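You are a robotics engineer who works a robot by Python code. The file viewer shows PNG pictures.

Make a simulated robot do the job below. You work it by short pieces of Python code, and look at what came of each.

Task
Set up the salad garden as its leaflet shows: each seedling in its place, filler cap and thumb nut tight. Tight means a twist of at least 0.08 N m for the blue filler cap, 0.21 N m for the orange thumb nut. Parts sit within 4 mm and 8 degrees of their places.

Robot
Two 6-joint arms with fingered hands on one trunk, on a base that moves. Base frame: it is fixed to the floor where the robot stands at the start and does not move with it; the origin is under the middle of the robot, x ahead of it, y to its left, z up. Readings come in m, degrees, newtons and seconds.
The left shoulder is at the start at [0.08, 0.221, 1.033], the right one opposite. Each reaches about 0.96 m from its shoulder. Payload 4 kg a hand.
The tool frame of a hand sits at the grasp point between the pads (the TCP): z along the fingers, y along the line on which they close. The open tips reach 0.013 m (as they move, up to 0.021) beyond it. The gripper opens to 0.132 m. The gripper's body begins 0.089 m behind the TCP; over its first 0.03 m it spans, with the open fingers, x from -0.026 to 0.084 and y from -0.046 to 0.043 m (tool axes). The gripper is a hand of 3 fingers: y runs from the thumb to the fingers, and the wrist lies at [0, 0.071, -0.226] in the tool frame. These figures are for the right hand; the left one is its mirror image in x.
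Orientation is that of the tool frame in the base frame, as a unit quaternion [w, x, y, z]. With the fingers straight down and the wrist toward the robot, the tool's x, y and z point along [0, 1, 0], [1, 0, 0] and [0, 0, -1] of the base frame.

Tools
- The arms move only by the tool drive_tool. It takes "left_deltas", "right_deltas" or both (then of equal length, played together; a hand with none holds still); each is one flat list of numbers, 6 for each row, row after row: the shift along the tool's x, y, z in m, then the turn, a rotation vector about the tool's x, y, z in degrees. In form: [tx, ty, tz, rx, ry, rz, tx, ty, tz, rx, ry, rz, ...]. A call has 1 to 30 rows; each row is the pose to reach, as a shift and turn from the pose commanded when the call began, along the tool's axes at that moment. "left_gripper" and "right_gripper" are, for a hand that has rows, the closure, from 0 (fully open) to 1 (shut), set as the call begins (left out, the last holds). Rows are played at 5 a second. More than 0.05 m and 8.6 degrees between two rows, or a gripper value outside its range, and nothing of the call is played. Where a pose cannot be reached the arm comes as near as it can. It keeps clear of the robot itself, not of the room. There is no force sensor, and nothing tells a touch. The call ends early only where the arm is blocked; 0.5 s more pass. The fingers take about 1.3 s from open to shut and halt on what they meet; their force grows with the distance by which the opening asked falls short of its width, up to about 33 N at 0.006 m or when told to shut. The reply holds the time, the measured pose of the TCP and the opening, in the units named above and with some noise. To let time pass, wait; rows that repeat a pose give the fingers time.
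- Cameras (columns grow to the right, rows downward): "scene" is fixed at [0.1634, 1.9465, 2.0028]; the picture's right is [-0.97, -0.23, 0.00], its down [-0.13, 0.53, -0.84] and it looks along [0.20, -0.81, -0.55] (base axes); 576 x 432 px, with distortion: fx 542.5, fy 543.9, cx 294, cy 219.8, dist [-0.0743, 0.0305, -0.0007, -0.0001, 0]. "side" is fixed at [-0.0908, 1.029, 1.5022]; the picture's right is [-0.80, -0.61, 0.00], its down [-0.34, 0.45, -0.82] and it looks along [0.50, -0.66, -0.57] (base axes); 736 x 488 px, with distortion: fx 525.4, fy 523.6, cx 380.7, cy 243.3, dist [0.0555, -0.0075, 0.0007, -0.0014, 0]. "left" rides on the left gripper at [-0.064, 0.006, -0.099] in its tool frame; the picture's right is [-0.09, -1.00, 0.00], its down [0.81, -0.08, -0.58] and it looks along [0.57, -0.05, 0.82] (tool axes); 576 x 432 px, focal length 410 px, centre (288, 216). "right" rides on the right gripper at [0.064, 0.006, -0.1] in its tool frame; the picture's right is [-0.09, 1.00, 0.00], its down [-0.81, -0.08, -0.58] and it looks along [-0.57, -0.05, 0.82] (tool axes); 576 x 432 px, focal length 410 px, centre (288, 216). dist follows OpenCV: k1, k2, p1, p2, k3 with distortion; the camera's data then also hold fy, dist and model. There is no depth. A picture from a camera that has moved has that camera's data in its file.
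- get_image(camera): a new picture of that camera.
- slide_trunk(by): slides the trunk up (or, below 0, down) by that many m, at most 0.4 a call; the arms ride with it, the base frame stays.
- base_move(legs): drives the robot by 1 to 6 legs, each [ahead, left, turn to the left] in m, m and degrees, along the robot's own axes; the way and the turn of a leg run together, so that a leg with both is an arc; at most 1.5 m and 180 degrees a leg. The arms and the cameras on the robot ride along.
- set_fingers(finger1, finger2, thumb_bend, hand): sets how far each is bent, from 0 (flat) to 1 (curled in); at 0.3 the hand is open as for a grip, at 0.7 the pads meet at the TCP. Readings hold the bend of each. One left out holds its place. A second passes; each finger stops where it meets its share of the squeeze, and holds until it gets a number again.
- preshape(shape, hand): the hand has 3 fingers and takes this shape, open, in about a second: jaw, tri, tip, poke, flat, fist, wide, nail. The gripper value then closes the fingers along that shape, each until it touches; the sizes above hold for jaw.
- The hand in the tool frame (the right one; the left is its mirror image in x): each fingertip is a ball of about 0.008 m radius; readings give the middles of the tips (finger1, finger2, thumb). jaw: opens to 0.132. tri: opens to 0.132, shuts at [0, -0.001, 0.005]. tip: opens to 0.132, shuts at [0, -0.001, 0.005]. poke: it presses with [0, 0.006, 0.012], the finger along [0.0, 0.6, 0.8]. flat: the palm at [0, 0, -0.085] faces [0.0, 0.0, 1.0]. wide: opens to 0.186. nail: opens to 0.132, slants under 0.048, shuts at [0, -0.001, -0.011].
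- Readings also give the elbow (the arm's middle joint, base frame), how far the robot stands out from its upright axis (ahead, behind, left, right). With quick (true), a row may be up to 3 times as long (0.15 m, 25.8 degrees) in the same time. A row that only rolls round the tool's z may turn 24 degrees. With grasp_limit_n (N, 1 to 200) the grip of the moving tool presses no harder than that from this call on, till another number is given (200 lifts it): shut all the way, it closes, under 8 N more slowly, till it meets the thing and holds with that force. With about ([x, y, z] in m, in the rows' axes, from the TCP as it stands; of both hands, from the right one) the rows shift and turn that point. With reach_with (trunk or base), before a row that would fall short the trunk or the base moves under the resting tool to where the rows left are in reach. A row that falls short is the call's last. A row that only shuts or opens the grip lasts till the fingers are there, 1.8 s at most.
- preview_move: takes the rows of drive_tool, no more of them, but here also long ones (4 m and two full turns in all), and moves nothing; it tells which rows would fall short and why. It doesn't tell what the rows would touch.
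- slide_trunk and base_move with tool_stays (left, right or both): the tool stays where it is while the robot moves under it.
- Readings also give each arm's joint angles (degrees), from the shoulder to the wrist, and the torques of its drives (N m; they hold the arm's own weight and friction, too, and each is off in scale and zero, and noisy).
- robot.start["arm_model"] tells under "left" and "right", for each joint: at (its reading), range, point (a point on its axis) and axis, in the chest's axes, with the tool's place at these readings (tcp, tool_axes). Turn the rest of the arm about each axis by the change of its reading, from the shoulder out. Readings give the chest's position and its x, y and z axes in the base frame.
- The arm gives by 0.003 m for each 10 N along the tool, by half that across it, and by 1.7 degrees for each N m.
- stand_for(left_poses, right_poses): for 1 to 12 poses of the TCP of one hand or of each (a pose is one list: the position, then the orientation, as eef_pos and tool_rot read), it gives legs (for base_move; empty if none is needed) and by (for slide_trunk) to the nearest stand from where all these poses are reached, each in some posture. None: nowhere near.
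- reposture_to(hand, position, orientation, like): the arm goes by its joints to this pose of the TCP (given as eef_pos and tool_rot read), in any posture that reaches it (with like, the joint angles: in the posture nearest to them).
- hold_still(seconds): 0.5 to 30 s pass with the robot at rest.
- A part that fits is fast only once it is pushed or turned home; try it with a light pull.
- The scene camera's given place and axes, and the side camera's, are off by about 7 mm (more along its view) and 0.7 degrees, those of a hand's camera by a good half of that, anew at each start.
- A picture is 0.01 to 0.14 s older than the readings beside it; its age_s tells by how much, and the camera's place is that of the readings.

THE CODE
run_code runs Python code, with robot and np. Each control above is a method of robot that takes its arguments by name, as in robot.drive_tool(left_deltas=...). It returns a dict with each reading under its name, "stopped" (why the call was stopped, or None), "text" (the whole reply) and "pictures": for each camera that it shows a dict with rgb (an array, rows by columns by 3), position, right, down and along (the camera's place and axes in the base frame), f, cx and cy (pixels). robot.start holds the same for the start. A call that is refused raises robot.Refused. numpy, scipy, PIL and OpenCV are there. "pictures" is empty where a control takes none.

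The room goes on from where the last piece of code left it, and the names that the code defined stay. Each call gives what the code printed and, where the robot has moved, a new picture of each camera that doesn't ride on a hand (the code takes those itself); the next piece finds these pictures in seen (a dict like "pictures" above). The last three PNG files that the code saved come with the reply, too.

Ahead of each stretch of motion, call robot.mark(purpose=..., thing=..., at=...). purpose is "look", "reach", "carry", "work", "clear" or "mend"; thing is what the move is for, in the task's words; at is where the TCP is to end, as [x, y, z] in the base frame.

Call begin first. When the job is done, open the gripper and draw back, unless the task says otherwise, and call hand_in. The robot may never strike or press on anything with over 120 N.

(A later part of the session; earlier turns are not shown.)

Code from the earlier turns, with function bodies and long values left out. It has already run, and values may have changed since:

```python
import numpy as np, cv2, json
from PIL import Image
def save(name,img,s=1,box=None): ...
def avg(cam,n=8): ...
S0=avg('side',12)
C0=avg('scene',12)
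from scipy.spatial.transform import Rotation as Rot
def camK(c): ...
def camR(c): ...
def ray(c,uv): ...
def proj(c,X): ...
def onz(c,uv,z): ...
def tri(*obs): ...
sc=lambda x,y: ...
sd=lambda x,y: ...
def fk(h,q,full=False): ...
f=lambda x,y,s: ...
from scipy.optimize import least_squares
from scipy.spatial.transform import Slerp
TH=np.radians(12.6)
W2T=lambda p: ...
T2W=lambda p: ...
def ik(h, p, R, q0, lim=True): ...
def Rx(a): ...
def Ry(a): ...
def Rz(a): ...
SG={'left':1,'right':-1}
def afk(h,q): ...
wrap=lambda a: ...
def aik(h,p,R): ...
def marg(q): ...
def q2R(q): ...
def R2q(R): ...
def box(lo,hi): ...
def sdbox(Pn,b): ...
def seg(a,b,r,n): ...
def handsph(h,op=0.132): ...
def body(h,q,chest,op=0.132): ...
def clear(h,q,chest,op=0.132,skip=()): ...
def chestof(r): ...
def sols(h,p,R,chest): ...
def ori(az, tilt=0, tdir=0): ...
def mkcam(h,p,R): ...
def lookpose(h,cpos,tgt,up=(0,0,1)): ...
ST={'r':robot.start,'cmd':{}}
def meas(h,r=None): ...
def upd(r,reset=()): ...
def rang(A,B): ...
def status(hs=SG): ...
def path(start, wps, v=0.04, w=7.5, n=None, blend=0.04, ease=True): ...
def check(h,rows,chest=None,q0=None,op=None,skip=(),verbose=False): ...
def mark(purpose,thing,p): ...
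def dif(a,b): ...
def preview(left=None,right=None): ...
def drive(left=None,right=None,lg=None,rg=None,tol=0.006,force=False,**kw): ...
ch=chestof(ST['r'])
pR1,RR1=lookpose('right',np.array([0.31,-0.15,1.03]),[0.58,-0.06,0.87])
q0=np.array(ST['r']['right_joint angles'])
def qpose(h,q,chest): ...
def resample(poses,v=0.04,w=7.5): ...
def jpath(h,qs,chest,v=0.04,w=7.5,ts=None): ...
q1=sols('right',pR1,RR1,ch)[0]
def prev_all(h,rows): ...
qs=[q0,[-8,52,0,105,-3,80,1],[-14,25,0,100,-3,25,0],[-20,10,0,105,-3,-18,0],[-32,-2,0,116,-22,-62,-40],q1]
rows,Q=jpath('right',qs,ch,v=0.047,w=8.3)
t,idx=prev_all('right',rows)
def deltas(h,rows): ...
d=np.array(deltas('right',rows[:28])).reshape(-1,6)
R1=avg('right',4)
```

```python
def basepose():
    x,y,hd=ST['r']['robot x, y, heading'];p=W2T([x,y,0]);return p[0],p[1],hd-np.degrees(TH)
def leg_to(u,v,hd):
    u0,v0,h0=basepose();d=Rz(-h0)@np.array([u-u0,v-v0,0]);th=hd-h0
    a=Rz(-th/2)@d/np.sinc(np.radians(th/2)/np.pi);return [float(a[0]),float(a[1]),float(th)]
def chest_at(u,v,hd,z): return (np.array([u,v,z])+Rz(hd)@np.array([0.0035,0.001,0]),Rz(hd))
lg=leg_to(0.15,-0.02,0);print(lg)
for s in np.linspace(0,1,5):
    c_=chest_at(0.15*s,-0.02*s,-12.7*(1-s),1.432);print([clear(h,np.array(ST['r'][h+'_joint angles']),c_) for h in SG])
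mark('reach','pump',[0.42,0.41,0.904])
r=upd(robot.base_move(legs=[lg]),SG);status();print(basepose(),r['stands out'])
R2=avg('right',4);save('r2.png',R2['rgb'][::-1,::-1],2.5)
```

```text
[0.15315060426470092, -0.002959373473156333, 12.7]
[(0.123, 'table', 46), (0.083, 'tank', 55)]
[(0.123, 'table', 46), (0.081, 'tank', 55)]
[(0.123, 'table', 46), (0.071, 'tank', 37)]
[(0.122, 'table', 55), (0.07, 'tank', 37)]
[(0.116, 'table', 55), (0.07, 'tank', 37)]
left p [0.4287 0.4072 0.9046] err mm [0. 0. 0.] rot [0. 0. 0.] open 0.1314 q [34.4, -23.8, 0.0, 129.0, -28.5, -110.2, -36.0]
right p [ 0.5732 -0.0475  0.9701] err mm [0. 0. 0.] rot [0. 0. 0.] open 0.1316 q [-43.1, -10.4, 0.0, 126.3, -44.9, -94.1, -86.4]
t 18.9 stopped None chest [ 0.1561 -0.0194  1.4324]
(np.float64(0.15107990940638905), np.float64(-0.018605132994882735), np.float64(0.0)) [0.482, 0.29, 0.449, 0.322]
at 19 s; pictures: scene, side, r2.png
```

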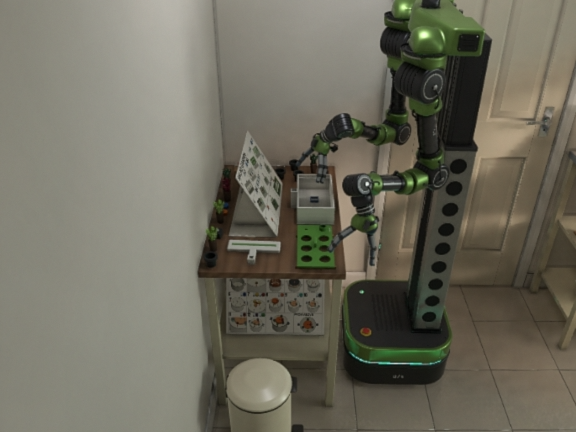

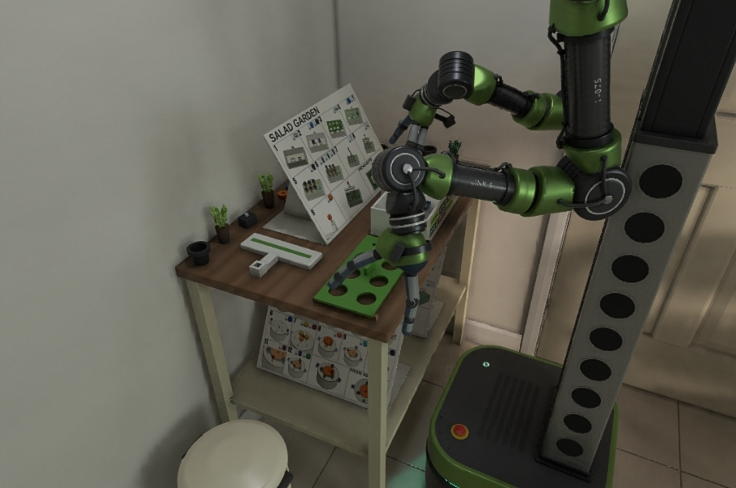

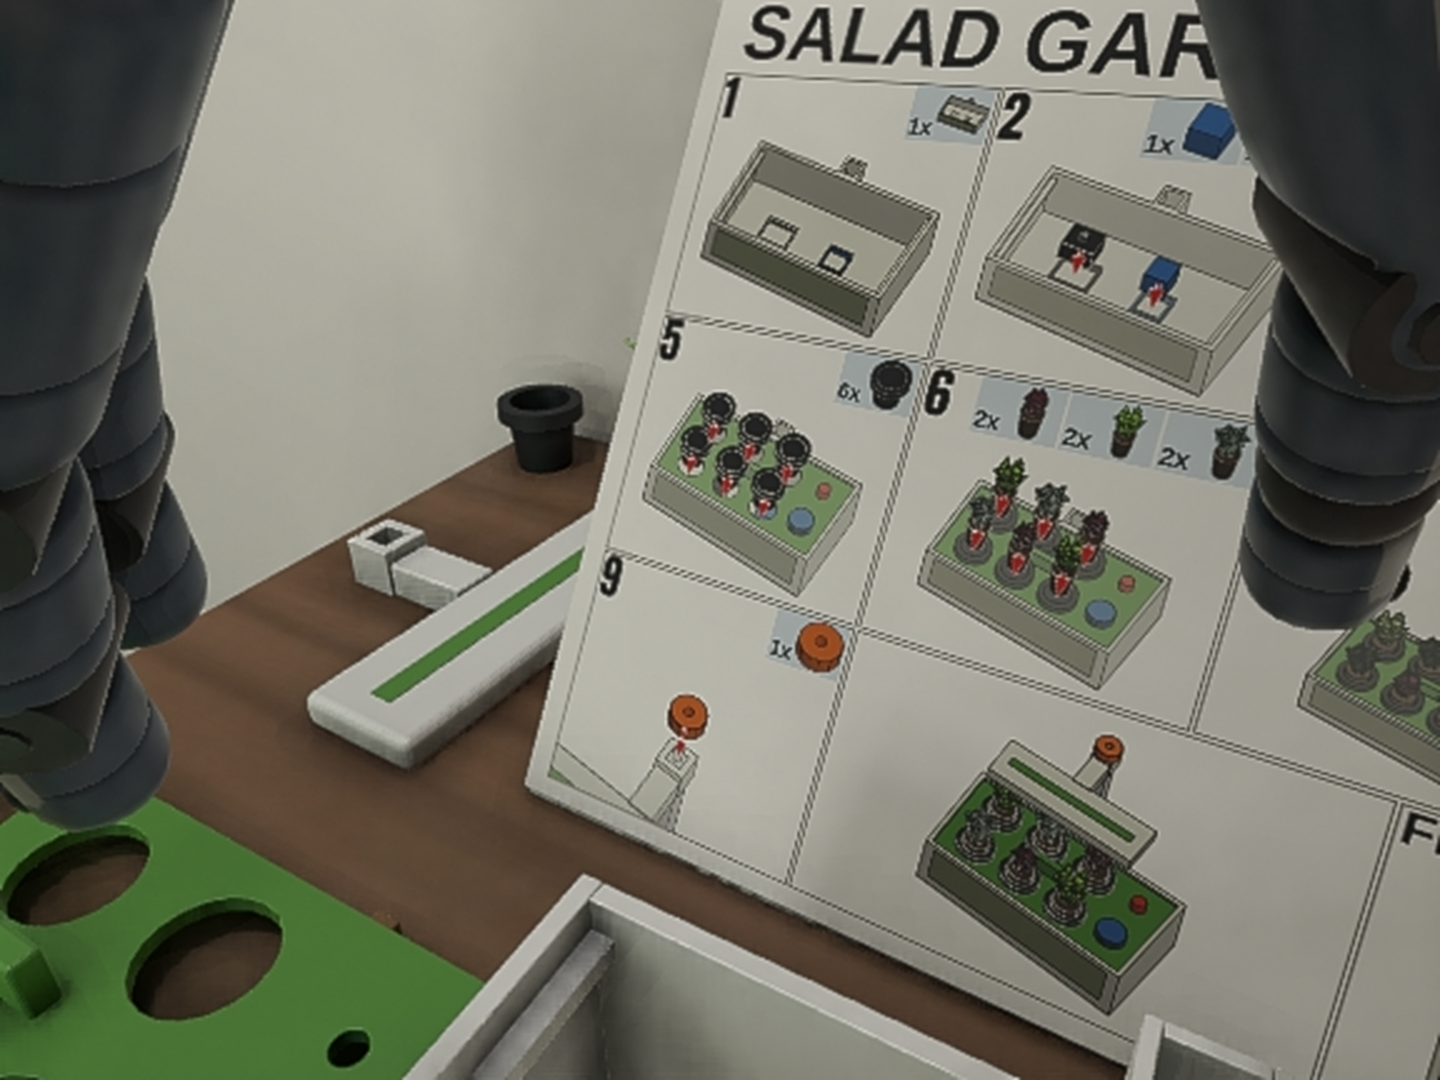

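```python
ch=chestof(ST['r'])
def showsol(h,p,R,chest=None,op=0.132):
    chest=chest or chestof(ST['r'])
    return [(q.round(0).astype(int).tolist(),clear(h,q,chest,op)) for q in sols(h,p,R,chest) if abs(q[0])<100]
for up in ([0,0,1],[0.3,0,1],[0.6,0,1],[-0.3,0,1]):
    p,R=lookpose('left',np.array([0.85,0.33,1.06]),[0.89,0.08,0.82],up);print('L',up,p,showsol('left',p,R))
for up in ([0,0,1],[0,0.3,1],[0,-0.3,1]):
    p,R=lookpose('right',np.array([0.52,-0.27,1.13]),[0.72,-0.27,0.88],up);print('R',up,p,showsol('right',p,R))
for up in ([0,0,1],[0.3,0,1],[0.6,0,1]):
    p,R=lookpose('right',np.array([0.84,-0.37,1.17]),[0.90,-0.22,0.82],up);print('R2',up,p,showsol('right',p,R))
```

```text
L [0, 0, 1] [0.865  0.2488 0.9752] []
L [0.3, 0, 1] [0.8631 0.2488 0.9749] [([8, 39, 0, 64, 3, -76, -164], (0.015, 'back', 50))]
L [0.6, 0, 1] [0.8618 0.2484 0.975 ] [([8, 47, 0, 49, 0, -80, -153], (0.018, 'back', 26))]
L [-0.3, 0, 1] [0.8668 0.2483 0.976 ] [([12, 23, 0, 85, 31, -58, 153], (0.014, 'back', 55)), ([12, 23, 0, 85, -149, 58, -27], (0.014, 'back', 55))]
R [0, 0, 1] [ 0.59   -0.2698  1.0351] []
R [0, 0.3, 1] [ 0.5903 -0.2718  1.0353] [([-16, -3, 0, 130, -57, -103, -127], (0.104, 'rwall', 55)), ([-16, -3, 0, 130, 123, 103, 53], (0.104, 'rwall', 55))]
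R [0, -0.3, 1] [ 0.5904 -0.2678  1.0355] []
R2 [0, 0, 1] [ 0.8566 -0.3279  1.0611] [([3, 36, 0, 82, 164, 82, 7], (0.023, 'back', 50))]
R2 [0.3, 0, 1] [ 0.8548 -0.3266  1.0614] [([3, 48, 0, 62, -25, -93, -152], (0.018, 'leaf', 46)), ([3, 48, 0, 62, 155, 93, 28], (0.018, 'leaf', 46))]
R2 [0.6, 0, 1] [ 0.8542 -0.3257  1.0616] [([4, 55, 0, 49, -25, -97, -141], (0.012, 'back', 25)), ([4, 55, 0, 49, 155, 97, 39], (0.012, 'back', 25))]
at 19 s; pictures: none, as the robot has not moved
```

```python
pL1,RL1=lookpose('left',np.array([0.79,0.35,1.08]),[0.885,0.10,0.82],[0.45,0,1]);print(pL1,showsol('left',pL1,RL1))
c=mkcam('left',pL1,RL1);print(proj(c,T2W([[0.908,0.143,0.8],[0.9,0,0.8],[0.9,-0.3,0.8],[0.92,0.22,0.8],[0.91,0.315,0.8]])))
pR2,RR2=lookpose('right',np.array([0.53,-0.27,1.10]),[0.72,-0.28,0.87],[0,0.3,1]);print(pR2,showsol('right',pR2,RR2))
c=mkcam('right',pR2,RR2);print(proj(c,T2W([[0.82,-0.26,1.04],[0.82,-0.16,1.04],[0.68,-0.16,0.8],[0.95,-0.41,0.8],[0.55,-0.41,0.8],[0.55,-0.25,0.8]])))
rowsL=path(ST['cmd']['left'],[([0.6,0.35,0.98],Slerp([0,1],Rot.from_matrix([ST['cmd']['left'][1],RL1]))(0.5).as_matrix()),(pL1,RL1)]);check('left',rowsL)
rowsR=path(ST['cmd']['right'],[(pR2,RR2)],n=12);check('right',rowsR)
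print(preview(rowsL,rowsR))
```

```text
[0.8185 0.274  0.9939] [([11, 34, 0, 77, -3, -87, -151], (0.069, 'back', 50))]
[[343.6617 197.9209]
 [248.6985 250.8484]
 [146.434  318.6917]
 [424.7454 163.1132]
 [544.8701  72.7539]]
[ 0.6016 -0.2756  1.0065] [([-15, -3, 0, 125, -57, -101, -121], (0.095, 'tank', 46)), ([-15, -3, 0, 125, 123, 101, 59], (0.095, 'tank', 46))]
[[ 186.6122  531.5112]
 [ 350.9167  607.4963]
 [ 466.9048  188.6847]
 [ 152.9697  275.7053]
 [ 202.8415 -136.1695]
 [ 448.7055  -37.3461]]
left rows 21 clear (0.069, 'back', 50, 20) joint margin 4.7 max step 6.8 end q [  11.   34.    0.   77.   -3.  -87. -151.]
right rows 12 clear (0.072, 'tank', 37, 0) joint margin 13.2 max step 3.3 end q [ -15.   -3.    0.  125.  -57. -101. -121.]
[]
at 19 s; pictures: scene, side
```

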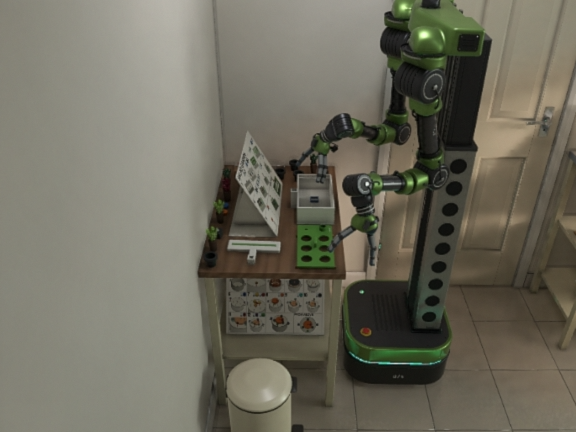

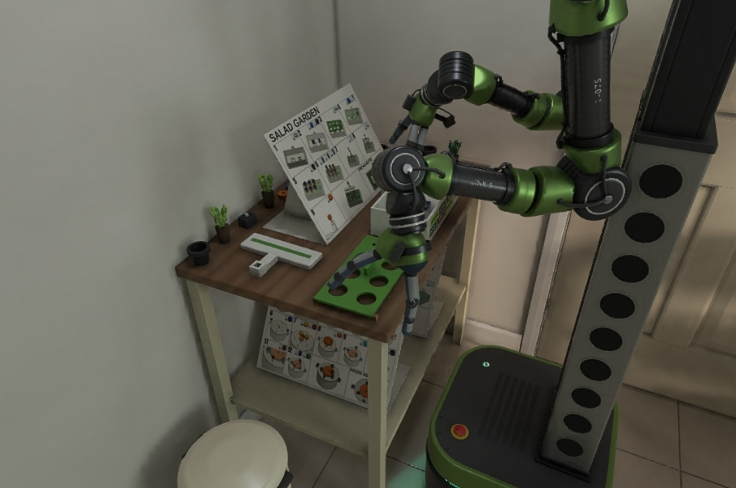

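```python
pR2,RR2=lookpose('right',np.array([0.50,-0.27,1.08]),[0.76,-0.25,0.895],[0,0.1,1]);print(pR2,showsol('right',pR2,RR2))
c=mkcam('right',pR2,RR2);print(proj(c,T2W([[0.80,-0.26,1.01],[0.80,-0.16,1.01],[0.68,-0.16,0.8],[0.95,-0.41,0.8],[0.65,-0.41,0.8],[0.65,-0.25,0.8]])))
rowsR=path(ST['cmd']['right'],[(pR2,RR2)],n=14);q=check('right',rowsR)
assert marg(q)>2
mark('look','leaflet, pump and the parts behind the leaflet',pL1)
drive(rowsL,rowsR);status()
R3=avg('right',4);save('r3.png',R3['rgb'][::-1,::-1],2.5)
L1=avg('left',4);save('l1.png',L1['rgb'][::-1,::-1],2.5)
```

```text
[ 0.5932 -0.2632  1.0081] [([-12, -11, 0, 134, -47, -97, -103], (0.103, 'tank', 37)), ([-12, -11, 0, 134, 133, 97, 77], (0.103, 'tank', 37))]
[[249.1573 380.0321]
 [388.5925 399.6565]
 [430.6148  76.5277]
 [149.0664 219.0299]
 [ 91.0949 -30.2034]
 [324.5074  16.2613]]
right rows 14 clear (0.072, 'tank', 37, 0) joint margin 12.9 max step 2.6 end q [ -12.  -11.    0.  134.  -47.  -97. -103.]
EXTRA {"left joints allow a turn about the tool's z of": [20.0, -70.0], "right joints allow a turn about the tool's z of": [20.0, -60.0]}
left p [0.8169 0.2735 0.9941] err mm [-1.5 -0.5  0.2] rot [ 0.3  0.  -0. ] open 0.1314 q [10.5, 33.7, 0.0, 77.3, -2.6, -87.9, -151.6]
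right p [ 0.5927 -0.2659  1.0082] err mm [-0.5 -2.7  0.1] rot [-0.  -0.1  0.1] open 0.1316 q [-11.7, -11.7, 0.0, 134.5, -46.7, -96.5, -103.1]
t 24.4 stopped None chest [ 0.1566 -0.0197  1.4324]
at 24 s; pictures: scene, side, r3.png, l1.png
```

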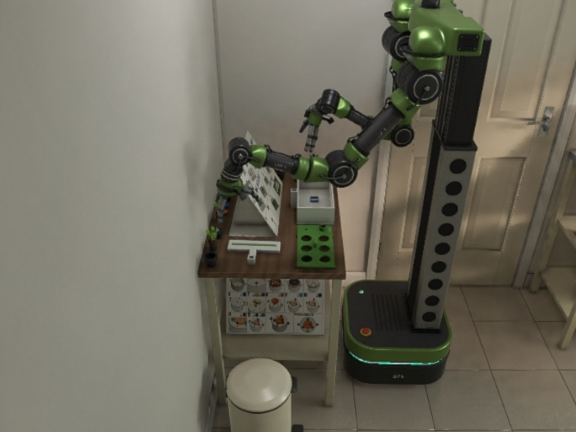

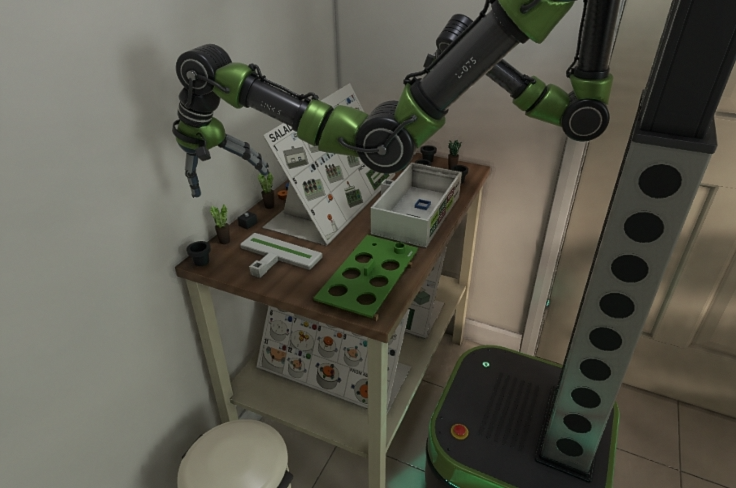

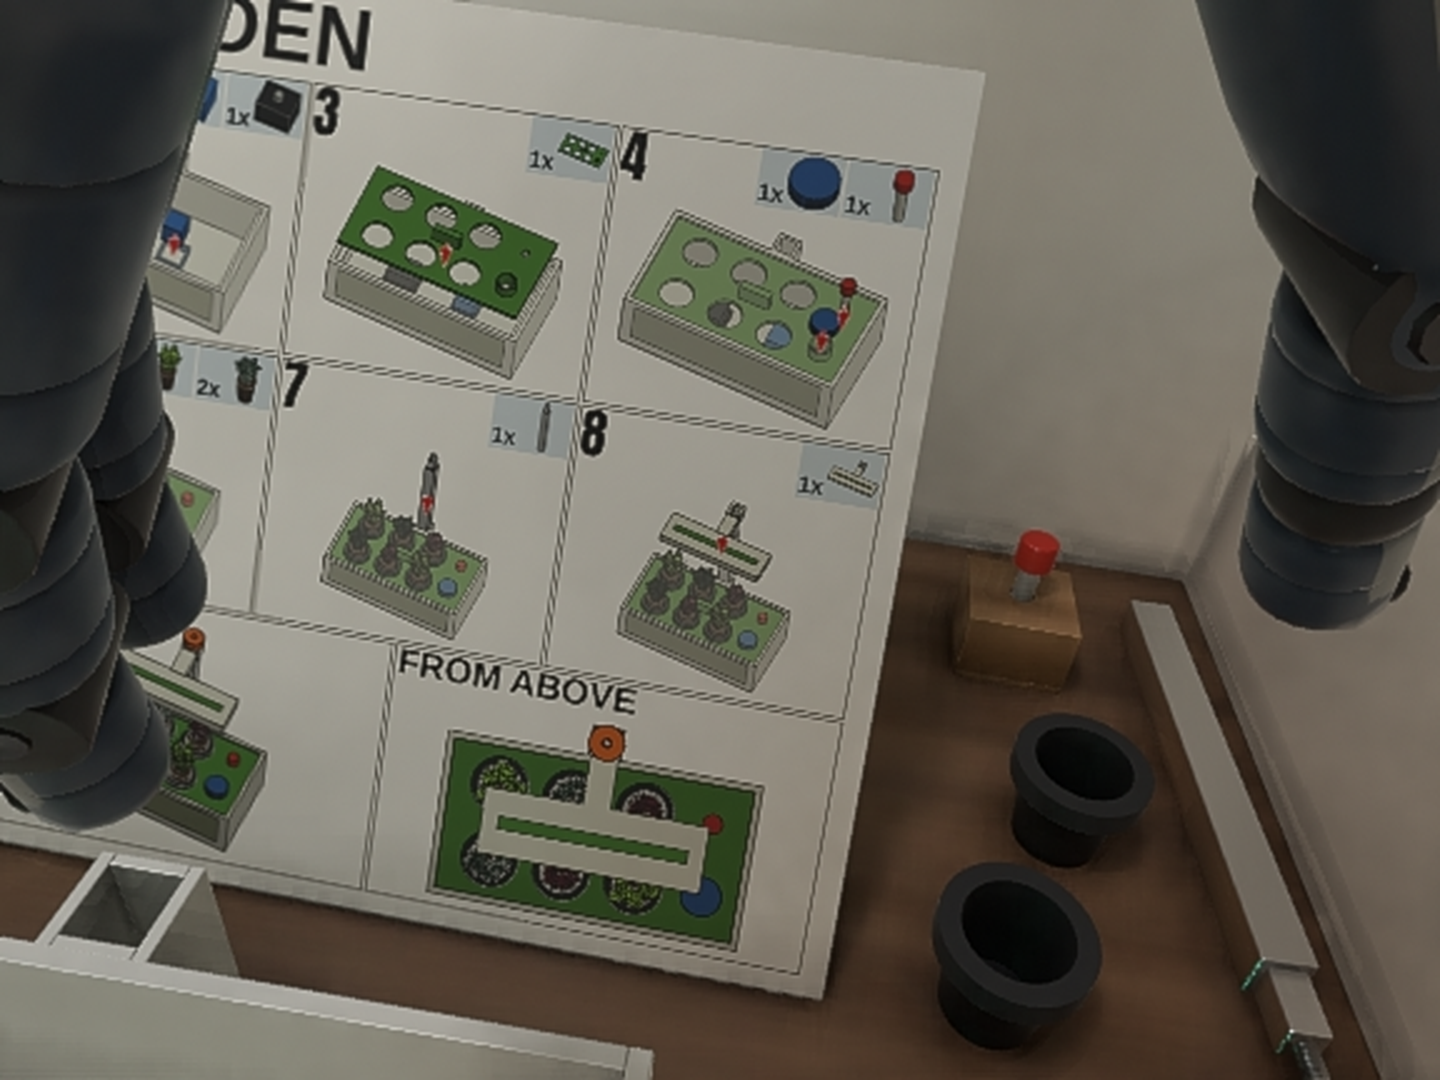

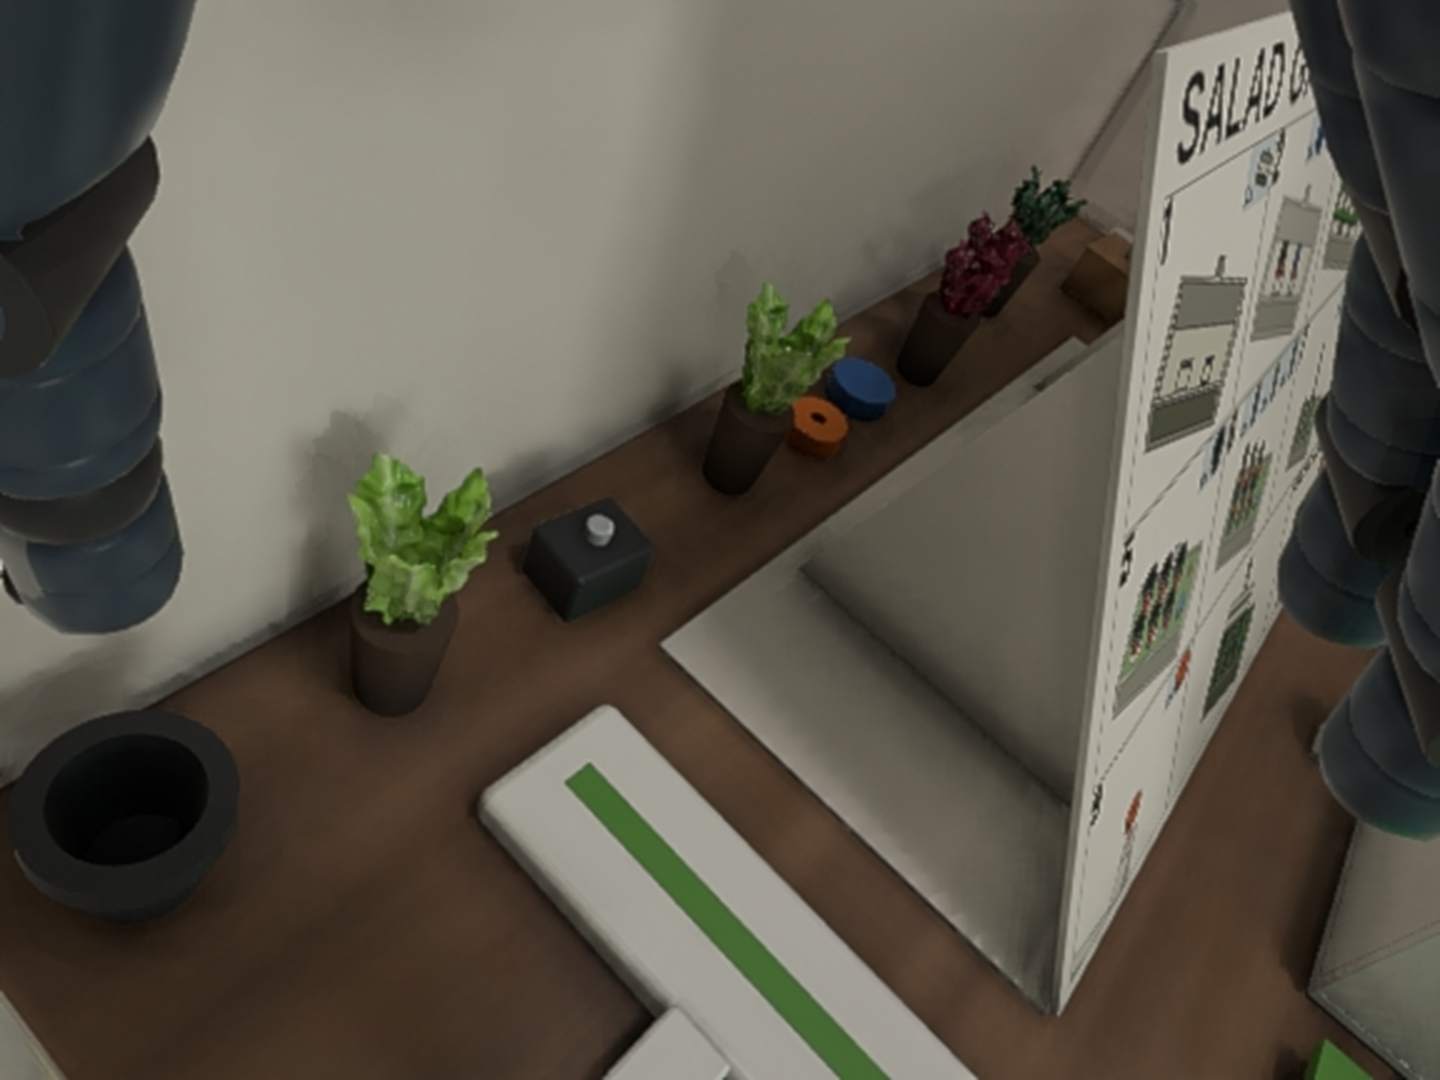

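```python
from PIL import ImageDraw
def zoom(name,c,box,s,flip=False,gain=1.0,gamma=1.0,marks=None,step=None,lines=None):
    img=255*(np.clip(np.asarray(c['rgb'],float)*gain,0,255)/255)**gamma
    x0,y0,x1,y1=box;im=Image.fromarray(img.astype(np.uint8)).crop(box).resize((int((x1-x0)*s),int((y1-y0)*s)),Image.BICUBIC)
    if flip: im=im.rotate(180)
    def tr(x,y):
        X,Y=(x+0.5-x0)*s,(y+0.5-y0)*s
        return (im.width-X,im.height-Y) if flip else (X,Y)
    d=ImageDraw.Draw(im)
    if step:
        for x in range(int(np.ceil(x0/step))*step,x1,step): X=tr(x,0)[0];d.line([X,0,X,8],fill=(255,255,0));d.text((X+2,8),str(x),fill=(255,255,0))
        for y in range(int(np.ceil(y0/step))*step,y1,step): Y=tr(0,y)[1];d.line([0,Y,8,Y],fill=(255,255,0));d.text((10,Y-4),str(y),fill=(255,255,0))
    for m in (marks if marks is not None else []):
        X,Y=tr(*m[:2]);d.line([X-5,Y,X+5,Y],fill=(255,0,255));d.line([X,Y-5,X,Y+5],fill=(255,0,255))
    for L in (lines or []): d.line([tr(*m) for m in L],fill=(0,255,255))
    im.save(name)
zoom('a.png',C0,(195,150,345,280),9,gamma=0.7)
zoom('b.png',S0,(370,125,500,215),10,gamma=0.7)
zoom('c.png',L1,(110,220,320,380),6.5,flip=True,gamma=0.7)
```

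```text
at 24 s; pictures: a.png, b.png, c.png
```

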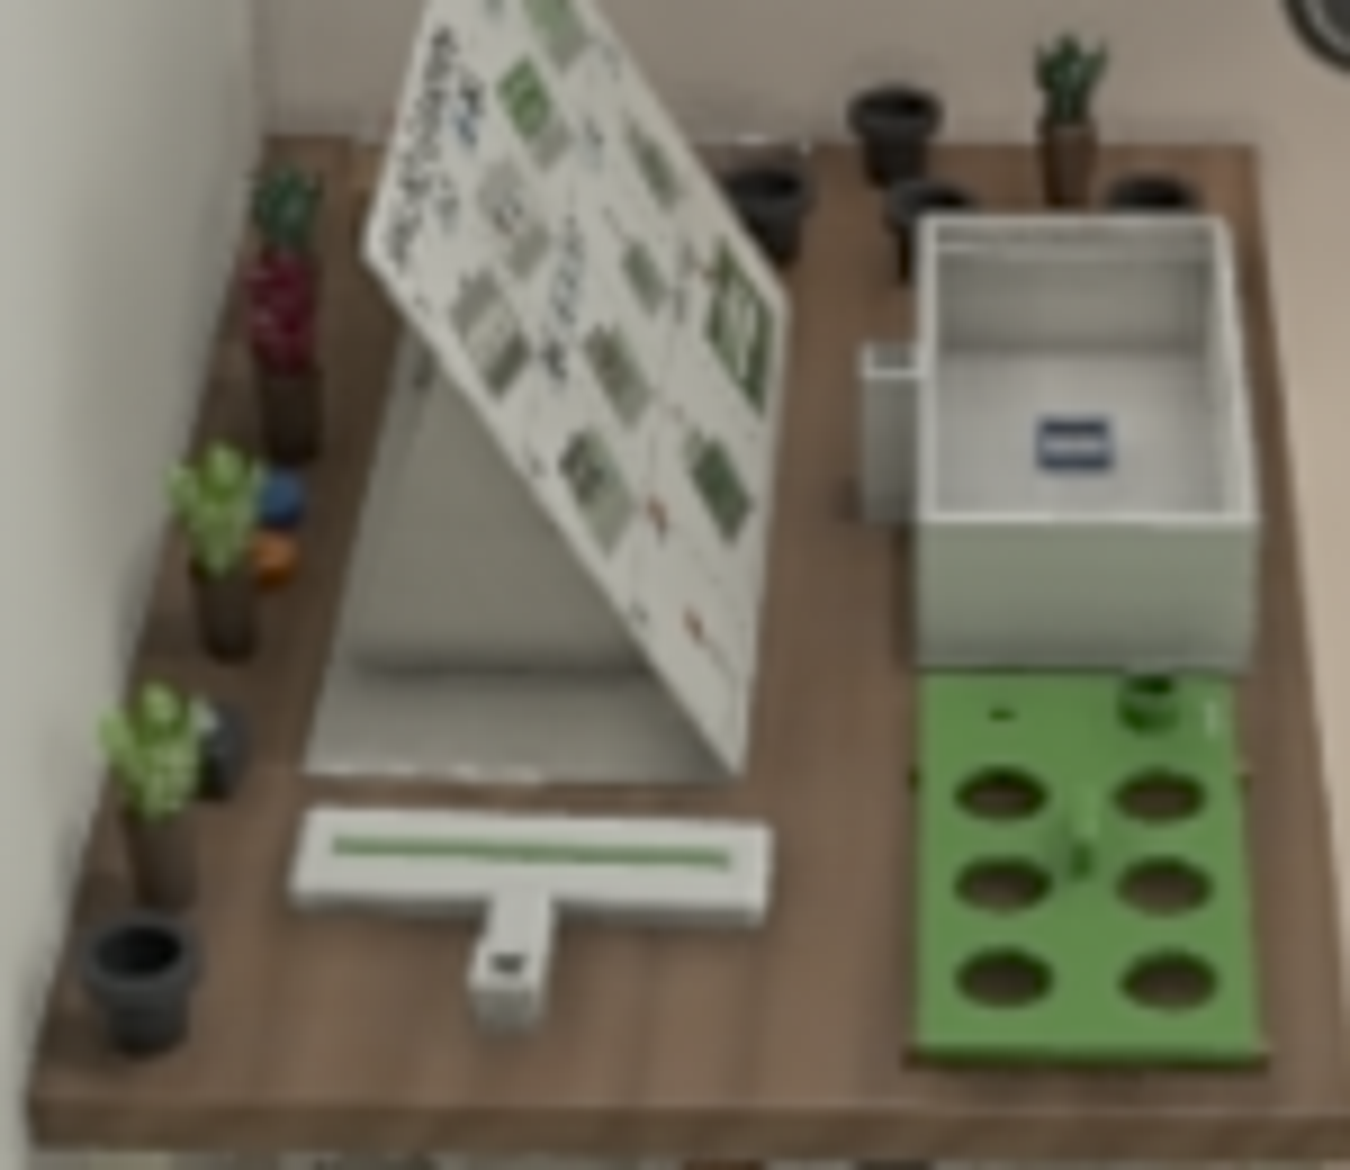

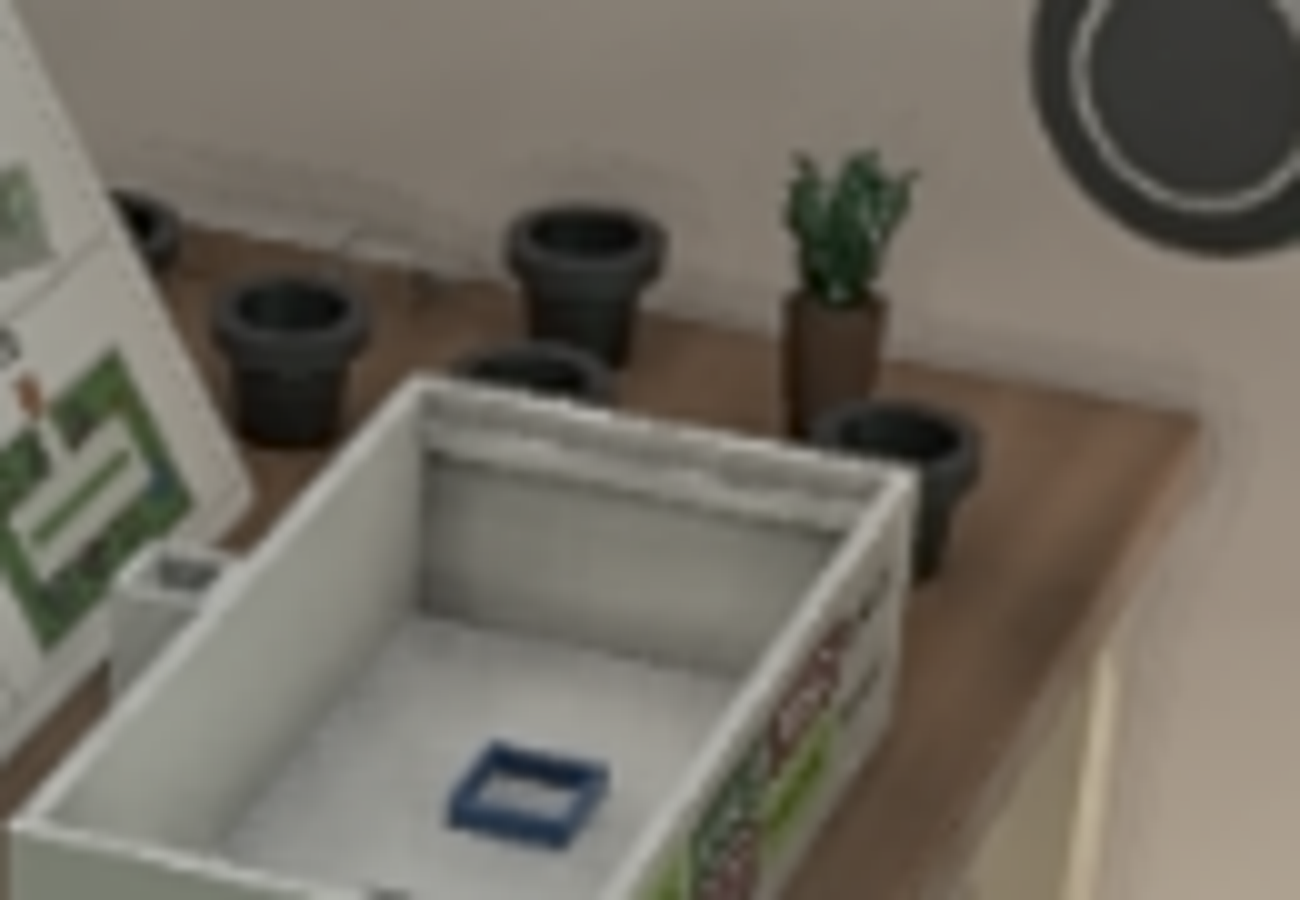

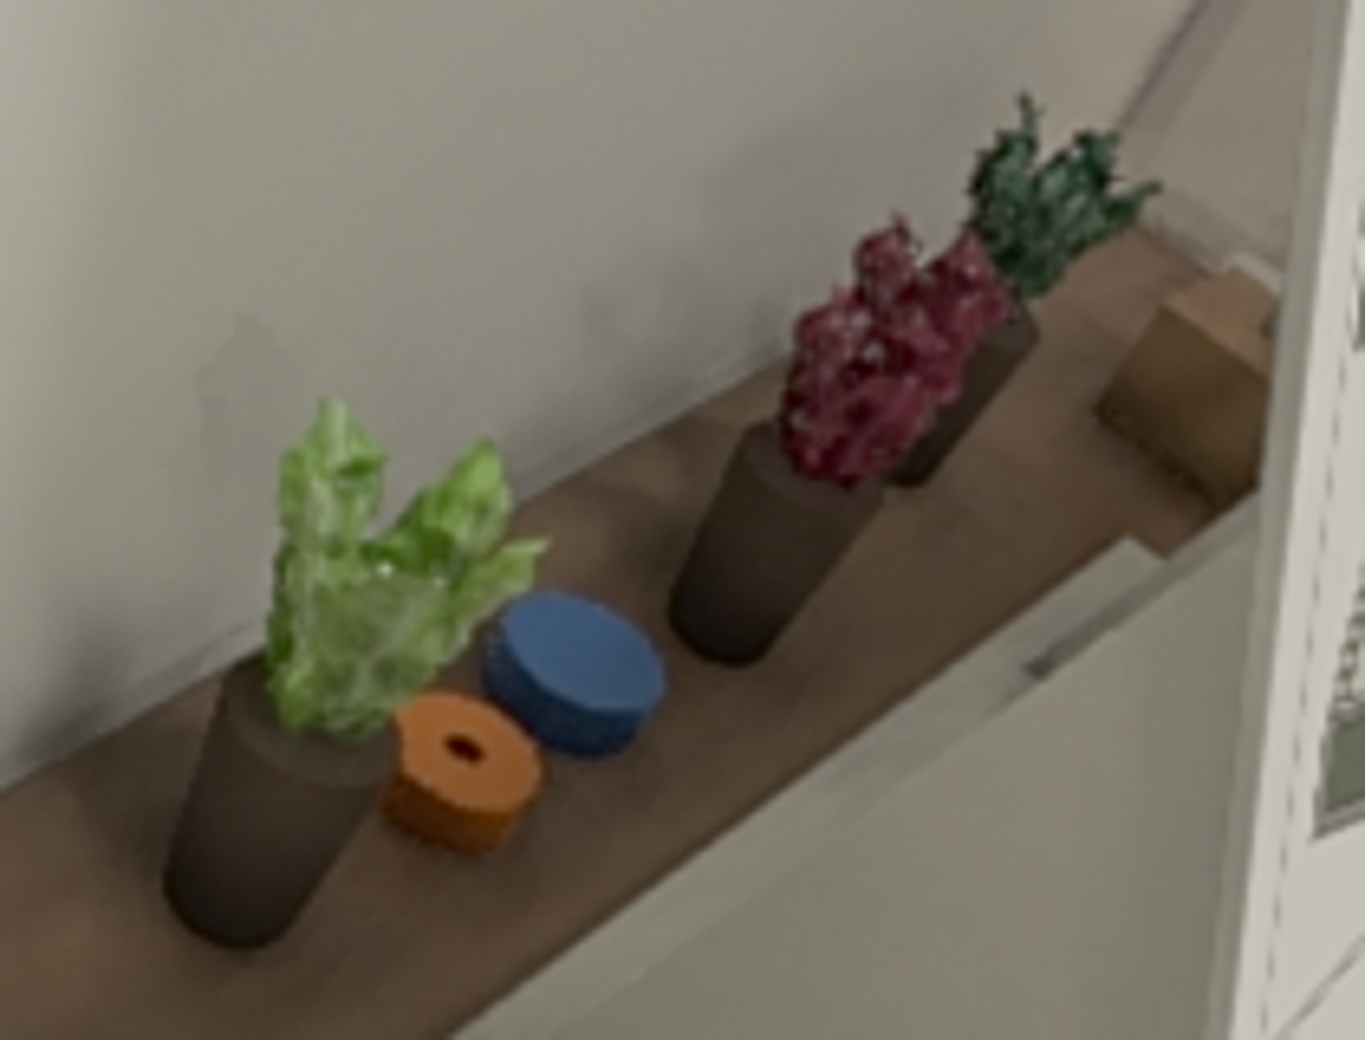

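```python
fl=lambda x,y,s=2.5:(576-x/s-0.5,432-y/s-0.5)
def zc(box,s,flip=False):
    x0,y0,x1,y1=box
    return (lambda X,Y:(x1-X/s-0.5,y1-Y/s-0.5)) if flip else (lambda X,Y:(x0+X/s-0.5,y0+Y/s-0.5))
ca=zc((195,150,345,280),9);sb=zc((370,125,500,215),10);sl8=zc((255,75,405,255),8);lc=zc((110,220,320,380),6.5,True)
VIEW={'C0':('scene',C0),'S0':('side',S0),'R1':('right',R1),'R2':('right',R2),'R3':('right',R3),'L1':('left',L1)}
OBS={
'tankFL':{'R1':fl(333,783),'S0':sd(941,527),'C0':ca(1258,520)},
'tankBL':{'R1':fl(574,535),'R2':fl(586,875),'S0':sb(8,824),'C0':ca(918,519)},
'tankBR':{'R1':fl(1361,648),'R3':fl(653,1051),'S0':sb(415,375),'C0':ca(922,216)},
'tankFR':{'S0':sb(918,468),'C0':ca(1226,216)},
'sockBL':{'R1':fl(896,540),'R2':fl(1150,1016),'R3':fl(104,852),'C0':ca(862,375),'S0':sb(112,584)},
'sockBR':{'R1':fl(971,549),'R3':fl(205,867),'C0':ca(864,346),'S0':sb(158,541)},
'leafBL':{'R1':fl(480,563),'R2':fl(526,783),'L1':fl(1060,1012),'S0':sl8(578,1358),'C0':ca(742,775)},
'leafBR':{'R3':fl(824,996),'S0':sb(252,494),'C0':ca(788,302)},
'leafTL':{'L1':fl(1166,52),'S0':sl8(72,480),'C0':ca(364,250)},
'leafTR':{'R3':fl(985,72),'S0':sl8(760,63),'C0':sc(338,102)},
'leafbackL':{'L1':fl(661,644),'S0':sl8(60,1216),'C0':ca(304,768)},
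'p9nut':{'R1':fl(596,485),'R2':fl(688,713),'S0':sl8(597,1133)},
'p1TL':{'R1':fl(573,41),'R2':fl(726,73),'L1':fl(1170,200),'S0':sl8(160,558)},
'pfinnut':{'R1':fl(871,450),'R2':fl(1108,746),'R3':fl(194,636),'S0':sl8(743,860)},
'pabnut':{'R1':fl(1209,519),'R3':fl(607,743),'S0':sl8(944,716)},
'p7cap':{'R1':fl(1075,402),'R3':fl(448,587)},
'p6cap':{'R1':fl(859,367),'R2':fl(1100,612)},
'dhole':{'R1':fl(409,685),'R2':fl(348,1047),'S0':sd(750,610),'C0':ca(1001,714)},
'dBR':{'R1':fl(284,661),'R2':fl(204,959),'S0':sd(713,656),'C0':ca(1001,793)},
'potA':{'R1':fl(416,324),'R2':fl(540,399),'L1':fl(126,797),'S0':sd(134,618),'C0':ca(141,950)},
'stripeN':{'R1':fl(352,521),'R2':fl(379,697),'S0':sd(529,655),'C0':ca(730,860)},
'stripeF':{'L1':fl(577,772),'S0':sd(320,593),'C0':ca(332,846)},
'nut':{'L1':lc(463,747),'S0':sl8(226,941),'C0':ca(268,550)},
'cap':{'L1':lc(578,652),'C0':ca(276,486)},
'pumptop':{'L1':fl(600,524),'S0':sd(305,503)},
'potB':{'R3':fl(1019,917),'S0':sb(292,305),'C0':ca(762,184)},
'blueBL':{'R1':fl(952,844),'S0':sb(446,815),'C0':ca(1037,458)},
'blueBR':{'R1':fl(1061,866),'S0':sb(495,741),'C0':ca(1039,418)},
'tabBR':{'R3':fl(1182,580),'L1':lc(1135,222),'C0':ca(268,136)},
'tabFL':{'S0':sd(795,922),'C0':sc(828,822)},'tabBL':{'S0':sd(53,690),'C0':ca(28,1098)},'tabFR':{'S0':sb(1200,412),'C0':ca(1258,147)},
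}
CORR={k:np.zeros(6) for k in('scene','side','left','right')}
def cc(name,c,x=None):
    x=CORR[name] if x is None else x;R=camR(c).T;d=dict(c)
    d['position']=np.array(c['position'])+R@x[:3];Rn=R@Rot.from_rotvec(x[3:]).as_matrix()
    d['right'],d['down'],d['along']=Rn.T;return d
def V(n): return cc(*VIEW[n]) if n not in DV else cc(VIEW[n][0],cc(*VIEW[n]),DV[n])
DV={};PT={}
def BA(verbose=True):
    names=[k for k in OBS if len(OBS[k])>1];cams=list(CORR);hv=[n for n in VIEW if VIEW[n][0] in SG and any(n in OBS[k] for k in names)]
    X0=np.array([tri(*[(V(n),uv) for n,uv in OBS[k].items()])[0] for k in names])
    byv={n:([i for i,k in enumerate(names) if n in OBS[k]],np.array([OBS[k][n] for k in names if n in OBS[k]])) for n in VIEW};byv={n:v for n,v in byv.items() if v[0]}
    def un(x): return {c:x[6*i:6*i+6] for i,c in enumerate(cams)},{n:x[24+6*i:30+6*i] for i,n in enumerate(hv)},x[24+6*len(hv):].reshape(-1,3)
    def res(x,ret=False):
        co,dv,X=un(x);o=[];E={}
        for n,(ii,uv) in byv.items():
            c=cc(VIEW[n][0],VIEW[n][1],co[VIEW[n][0]])
            if n in dv:c=cc(None,c,dv[n])
            e=np.atleast_2d(proj(c,X[ii]))-uv;E[n]=(ii,e);o.append(e.ravel()/(0.6 if n in dv else 0.45))
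        for c in cams: o.append(co[c]/(np.r_[[0.0025]*3,[0.0045]*3] if c in SG else np.r_[0.005,0.005,0.008,[0.009]*3]))
        for n in hv:o.append(dv[n]/np.r_[[0.0005]*3,[0.0015]*3])
        for fn in EXTRA: o.append(np.atleast_1d(fn(dict(zip(names,W2T(X))),co)))
        return E if ret else np.concatenate(o)
    s=least_squares(res,np.r_[np.concatenate([CORR[c] for c in cams]),np.zeros(6*len(hv)),X0.ravel()],loss='soft_l1',f_scale=2.0,x_scale=0.001,max_nfev=30)
    co,dv,X=un(s.x);CORR.update({k:v.copy() for k,v in co.items()});DV.update(dv);PT.update(dict(zip(names,W2T(X))))
    cov=np.linalg.inv(s.jac.T@s.jac);sd_=np.sqrt(np.diag(cov))
    for i,c in enumerate(cams):print(c,(CORR[c][:3]*1000).round(1),np.degrees(CORR[c][3:]).round(2),'+-',(sd_[6*i:6*i+3]*1000).round(1),np.degrees(sd_[6*i+3:6*i+6]).round(2))
    for n,(ii,e) in res(s.x,True).items():
        m=np.linalg.norm(e,axis=1);print(n,'rms',np.sqrt((m**2).mean()).round(2),[(names[i],float(a.round(1))) for i,a in zip(ii,m) if a>1.5])
    if verbose:
        for k in names:print(k,PT[k])
EXTRA=[lambda X,co:np.array([X['tankFL'][2]-X['tankBL'][2],X['tankBR'][2]-X['tankBL'][2],X['tankFR'][2]-X['tankBL'][2],X['tabFL'][2]-X['tabBL'][2],X['tabFR'][2]-X['tabBL'][2],X['tabBR'][2]-X['tabBL'][2]])/0.001]
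BA()
```

```text
scene [-1.8  0.1 11.4] [-0.18 -0.37 -0.5 ] +- [4.3 4.  6.7] [0.11 0.12 0.19]
side [-1.1  1.1 -5.2] [-0.04  0.23 -0.38] +- [3.3 3.3 3.9] [0.14 0.15 0.17]
left [-0.2 -0.1  0.9] [-0.37  0.41  0.13] +- [1.9 1.8 1.9] [0.19 0.22 0.18]
right [ 0.8  1.1 -2. ] [0.03 0.21 0.59] +- [1.8 2.  1.7] [0.16 0.16 0.13]
C0 rms 0.62 [('tabBR', 2.3)]
S0 rms 0.44 []
R1 rms 0.91 [('tankBL', 3.5)]
R2 rms 0.48 []
R3 rms 0.45 []
L1 rms 0.76 [('tabBR', 2.0)]
tankFL [0.4709 0.0175 0.8419]
tankBL [0.6207 0.0202 0.8408]
tankBR [ 0.625  -0.2574  0.8407]
tankFR [ 0.4768 -0.2634  0.841 ]
sockBL [ 0.6489 -0.104   0.8417]
sockBR [ 0.6498 -0.1316  0.8419]
leafBL [0.6959 0.1131 0.7666]
leafBR [ 0.694  -0.3058  0.7648]
leafTL [0.8442 0.1143 1.0258]
leafTR [ 0.8437 -0.3073  1.0237]
leafbackL [0.8875 0.1136 0.7645]
p9nut [0.7194 0.0554 0.8074]
p1TL [0.8278 0.102  0.9989]
pfinnut [ 0.7362 -0.0768  0.8374]
pabnut [ 0.7299 -0.2219  0.8277]
p7cap [ 0.7513 -0.162   0.8648]
p6cap [ 0.7509 -0.0659  0.8707]
dhole [0.5834 0.0795 0.7779]
dBR [0.5817 0.1393 0.7777]
potA [0.9288 0.2963 0.8035]
stripeN [0.6964 0.1891 0.7772]
stripeF [0.8658 0.1851 0.7762]
nut [ 0.9295 -0.0477  0.7754]
cap [ 0.9164 -0.0392  0.8148]
pumptop [0.9333 0.1111 0.7903]
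potB [ 0.7092 -0.3618  0.8031]
blueBL [ 0.5675 -0.1419  0.7742]
blueBR [ 0.5664 -0.1768  0.7769]
tabBR [ 0.9725 -0.4844  0.7631]
tabFL [0.4371 0.3312 0.7619]
tabBL [0.9689 0.339  0.7623]
tabFR [ 0.4486 -0.4905  0.7624]
at 24 s; pictures: none, as the robot has not moved
```

```python
del OBS['cap']
ZT=0.762
def at(n,uv,z): return W2T(onz(V(n),uv,z))
def pr(n,X): return proj(V(n),T2W(X))
def triv(**o): X,e=tri(*[(V(n),uv) for n,uv in o.items()]);return W2T(X),e
print('cap top',at('L1',lc(578,652),0.776),at('L1',lc(492,640),0.776),at('L1',lc(664,680),0.776))
print('nut',at('L1',lc(463,747),0.775),at('L1',lc(540,770),0.775))
print('rom1 base',at('L1',fl(392,683),ZT),at('L1',fl(356,680),ZT),at('L1',fl(428,686),ZT),'top',triv(L1=fl(405,616),S0=sd(218,548)))
print('rom2 base',at('L1',lc(232,892),ZT),'top',triv(L1=lc(315,715),S0=sd(377,428)))
print('red1 base',at('L1',lc(725,618),ZT),at('C0',ca(291,450),ZT))
print('kale top',at('L1',lc(990,320),0.806),'base',at('L1',lc(895,455),ZT))
print('leaf tips',triv(L1=fl(385,455),S0=sd(182,476)),triv(L1=lc(330,400),S0=sd(351,362)))
print('pump top corners',[at('L1',fl(*p),0.783) for p in[(535,529),(610,497),(654,548),(578,584)]],'bottom',at('L1',fl(569,620),ZT))
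print('gusset',at('L1',fl(800,568),0.765),at('L1',lc(1028,668),0.765),'plate R',at('L1',lc(1130,540),0.765))
print('holder',[at('R3',fl(*p),ZT) for p in[(955,674),(1066,686)]],triv(R3=fl(970,557),L1=lc(1163,308)),at('L1',lc(1095,407),ZT))
print('gauge hole',at('R3',fl(1024,594),0.795),'holder top',[at('R3',fl(*p),0.795) for p in[(970,557),(1072,575),(1082,636),(962,622)]])
print('potC',at('R3',fl(1083,765),0.803),'potB d',at('R3',fl(935,905),0.803),at('R3',fl(1101,945),0.803))
for k,a,b in(('potD',(590,232),(897,104)),('potE',(533,370),(933,198)),('potF',(897,432),(1152,192)),('kale2',(836,303),(1068,130))): print(k,triv(S0=sb(*a),C0=ca(*b)),at('S0',sb(*a),0.803))
print('mast',[at('R3',fl(*p),0.780) for p in[(1130,602),(1168,603),(1262,963),(1314,968),(1294,1036),(1331,1038),(1310,1078)]])
print('lamp',[at('L1',fl(*p),0.776) for p in[(608,703),(480,800)]],[at('R2',fl(*p),0.776) for p in[(308,700),(408,750)]],triv(R1=fl(317,425),R2=fl(386,535),S0=sd(341,681)))
print('deck',[at('S0',sd(*p),0.778) for p in[(538,798),(750,858),(728,577),(903,622)]],at('R1',fl(320,895),0.778))
print('wall base',[at('L1',fl(*p),ZT) for p in[(150,705),(340,600),(700,400)]],[at('R3',fl(*p),ZT) for p in[(910,538),(1182,580),(1385,1075)]])
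```

```text
cap top [ 0.9346 -0.0962  0.776 ] [ 0.9469 -0.0807  0.776 ] [ 0.9191 -0.1075  0.776 ]
nut [ 0.9305 -0.0485  0.775 ] [ 0.9177 -0.0583  0.775 ]
rom1 base [0.9353 0.2041 0.762 ] [0.9434 0.2128 0.762 ] [0.927  0.1952 0.762 ] top (array([0.9321, 0.2065, 0.8069]), [0.0001, 0.0001])
rom2 base [0.9359 0.0111 0.762 ] top (array([0.937 , 0.0099, 0.8037]), [0.001, 0.001])
red1 base [ 0.9296 -0.1632  0.762 ] [ 0.9288 -0.1588  0.762 ]
kale top [ 0.9394 -0.2688  0.806 ] base [ 0.9426 -0.2723  0.762 ]
leaf tips (array([0.9551, 0.2023, 0.8568]), [0.0002, 0.0002]) (array([ 0.9628, -0.0012,  0.849 ]), [0.0001, 0.0001])
pump top corners [array([0.9493, 0.1291, 0.783 ]), array([0.9453, 0.0911, 0.783 ]), array([0.9157, 0.0954, 0.783 ]), array([0.9201, 0.1339, 0.783 ])] bottom [0.9184 0.134  0.762 ]
gusset [0.8772 0.031  0.765 ] [ 0.8764 -0.2211  0.765 ] plate R [ 0.8865 -0.3041  0.765 ]
holder [array([ 0.8688, -0.3574,  0.762 ]), array([ 0.8732, -0.4097,  0.762 ])] (array([ 0.9226, -0.3606,  0.7939]), [0.0014, 0.0014]) [ 0.9239 -0.3623  0.762 ]
gauge hole [ 0.8951 -0.3836  0.795 ] holder top [array([ 0.9185, -0.3595,  0.795 ]), array([ 0.9169, -0.4089,  0.795 ]), array([ 0.8703, -0.407 ,  0.795 ]), array([ 0.8664, -0.3531,  0.795 ])]
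potC [ 0.7819 -0.3925  0.803 ] potB d [ 0.7084 -0.335   0.803 ] [ 0.7046 -0.3871  0.803 ]
potD (array([ 0.6425, -0.4531,  0.8023]), [0.0001, 0.0001]) [ 0.6421 -0.452   0.803 ]
potE (array([ 0.6213, -0.3463,  0.8045]), [0.0004, 0.0004]) [ 0.6225 -0.3501  0.803 ]
potF (array([ 0.5093, -0.3564,  0.8038]), [0.0003, 0.0003]) [ 0.5097 -0.3573  0.803 ]
kale2 (array([ 0.5518, -0.4245,  0.8058]), [0.0021, 0.0021]) [ 0.5543 -0.4352  0.803 ]
mast [array([ 0.9232, -0.4426,  0.78  ]), array([ 0.9275, -0.4621,  0.78  ]), array([ 0.7261, -0.4515,  0.78  ]), array([ 0.7278, -0.4693,  0.78  ]), array([ 0.7008, -0.4545,  0.78  ]), array([ 0.7025, -0.4666,  0.78  ]), array([ 0.6874, -0.4552,  0.78  ])]
lamp [array([0.8782, 0.1573, 0.776 ]), array([0.8784, 0.2158, 0.776 ])] [array([0.6816, 0.214 , 0.776 ]), array([0.6802, 0.1565, 0.776 ])] (array([0.7835, 0.2757, 0.7857]), [0.0002, 0.0001, 0.0001])
deck [array([0.6139, 0.3149, 0.778 ]), array([0.4754, 0.3089, 0.778 ]), array([0.6159, 0.0488, 0.778 ]), array([0.4825, 0.0477, 0.778 ])] [0.4812 0.0451 0.778 ]
wall base [array([0.9729, 0.2674, 0.762 ]), array([0.9742, 0.1969, 0.762 ]), array([ 0.9786, -0.0155,  0.762 ])] [array([ 0.9762, -0.337 ,  0.762 ]), array([ 0.9768, -0.4859,  0.762 ]), array([ 0.7048, -0.4923,  0.762 ])]
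at 24 s; pictures: none, as the robot has not moved
```

```python
def circ(c,r,n=24): a=np.linspace(0,2*np.pi,n);return np.c_[c[0]+r*np.cos(a),c[1]+r*np.sin(a),np.full(n,c[2])]
def plug(u,v): return [circ([u,v,ZT],0.012),circ([u,v,0.806],0.0155),np.array([[u,v,0.806],[u,v,0.857]])]
Ls=sum([plug(*x) for x in[(0.929,-0.161),(0.93,-0.215),(0.94,-0.27),(0.936,0.011)]],[])
zoom('a.png',L1,(130,270,230,375),12,flip=True,gamma=0.55,lines=[pr('L1',x) for x in Ls])
zoom('b.png',C0,(205,155,250,230),16,gamma=0.55,lines=[pr('C0',x) for x in Ls])
zoom('c.png',L1,(130,270,230,375),12,flip=True,gamma=0.55)
```

```text
at 24 s; pictures: a.png, b.png, c.png
```

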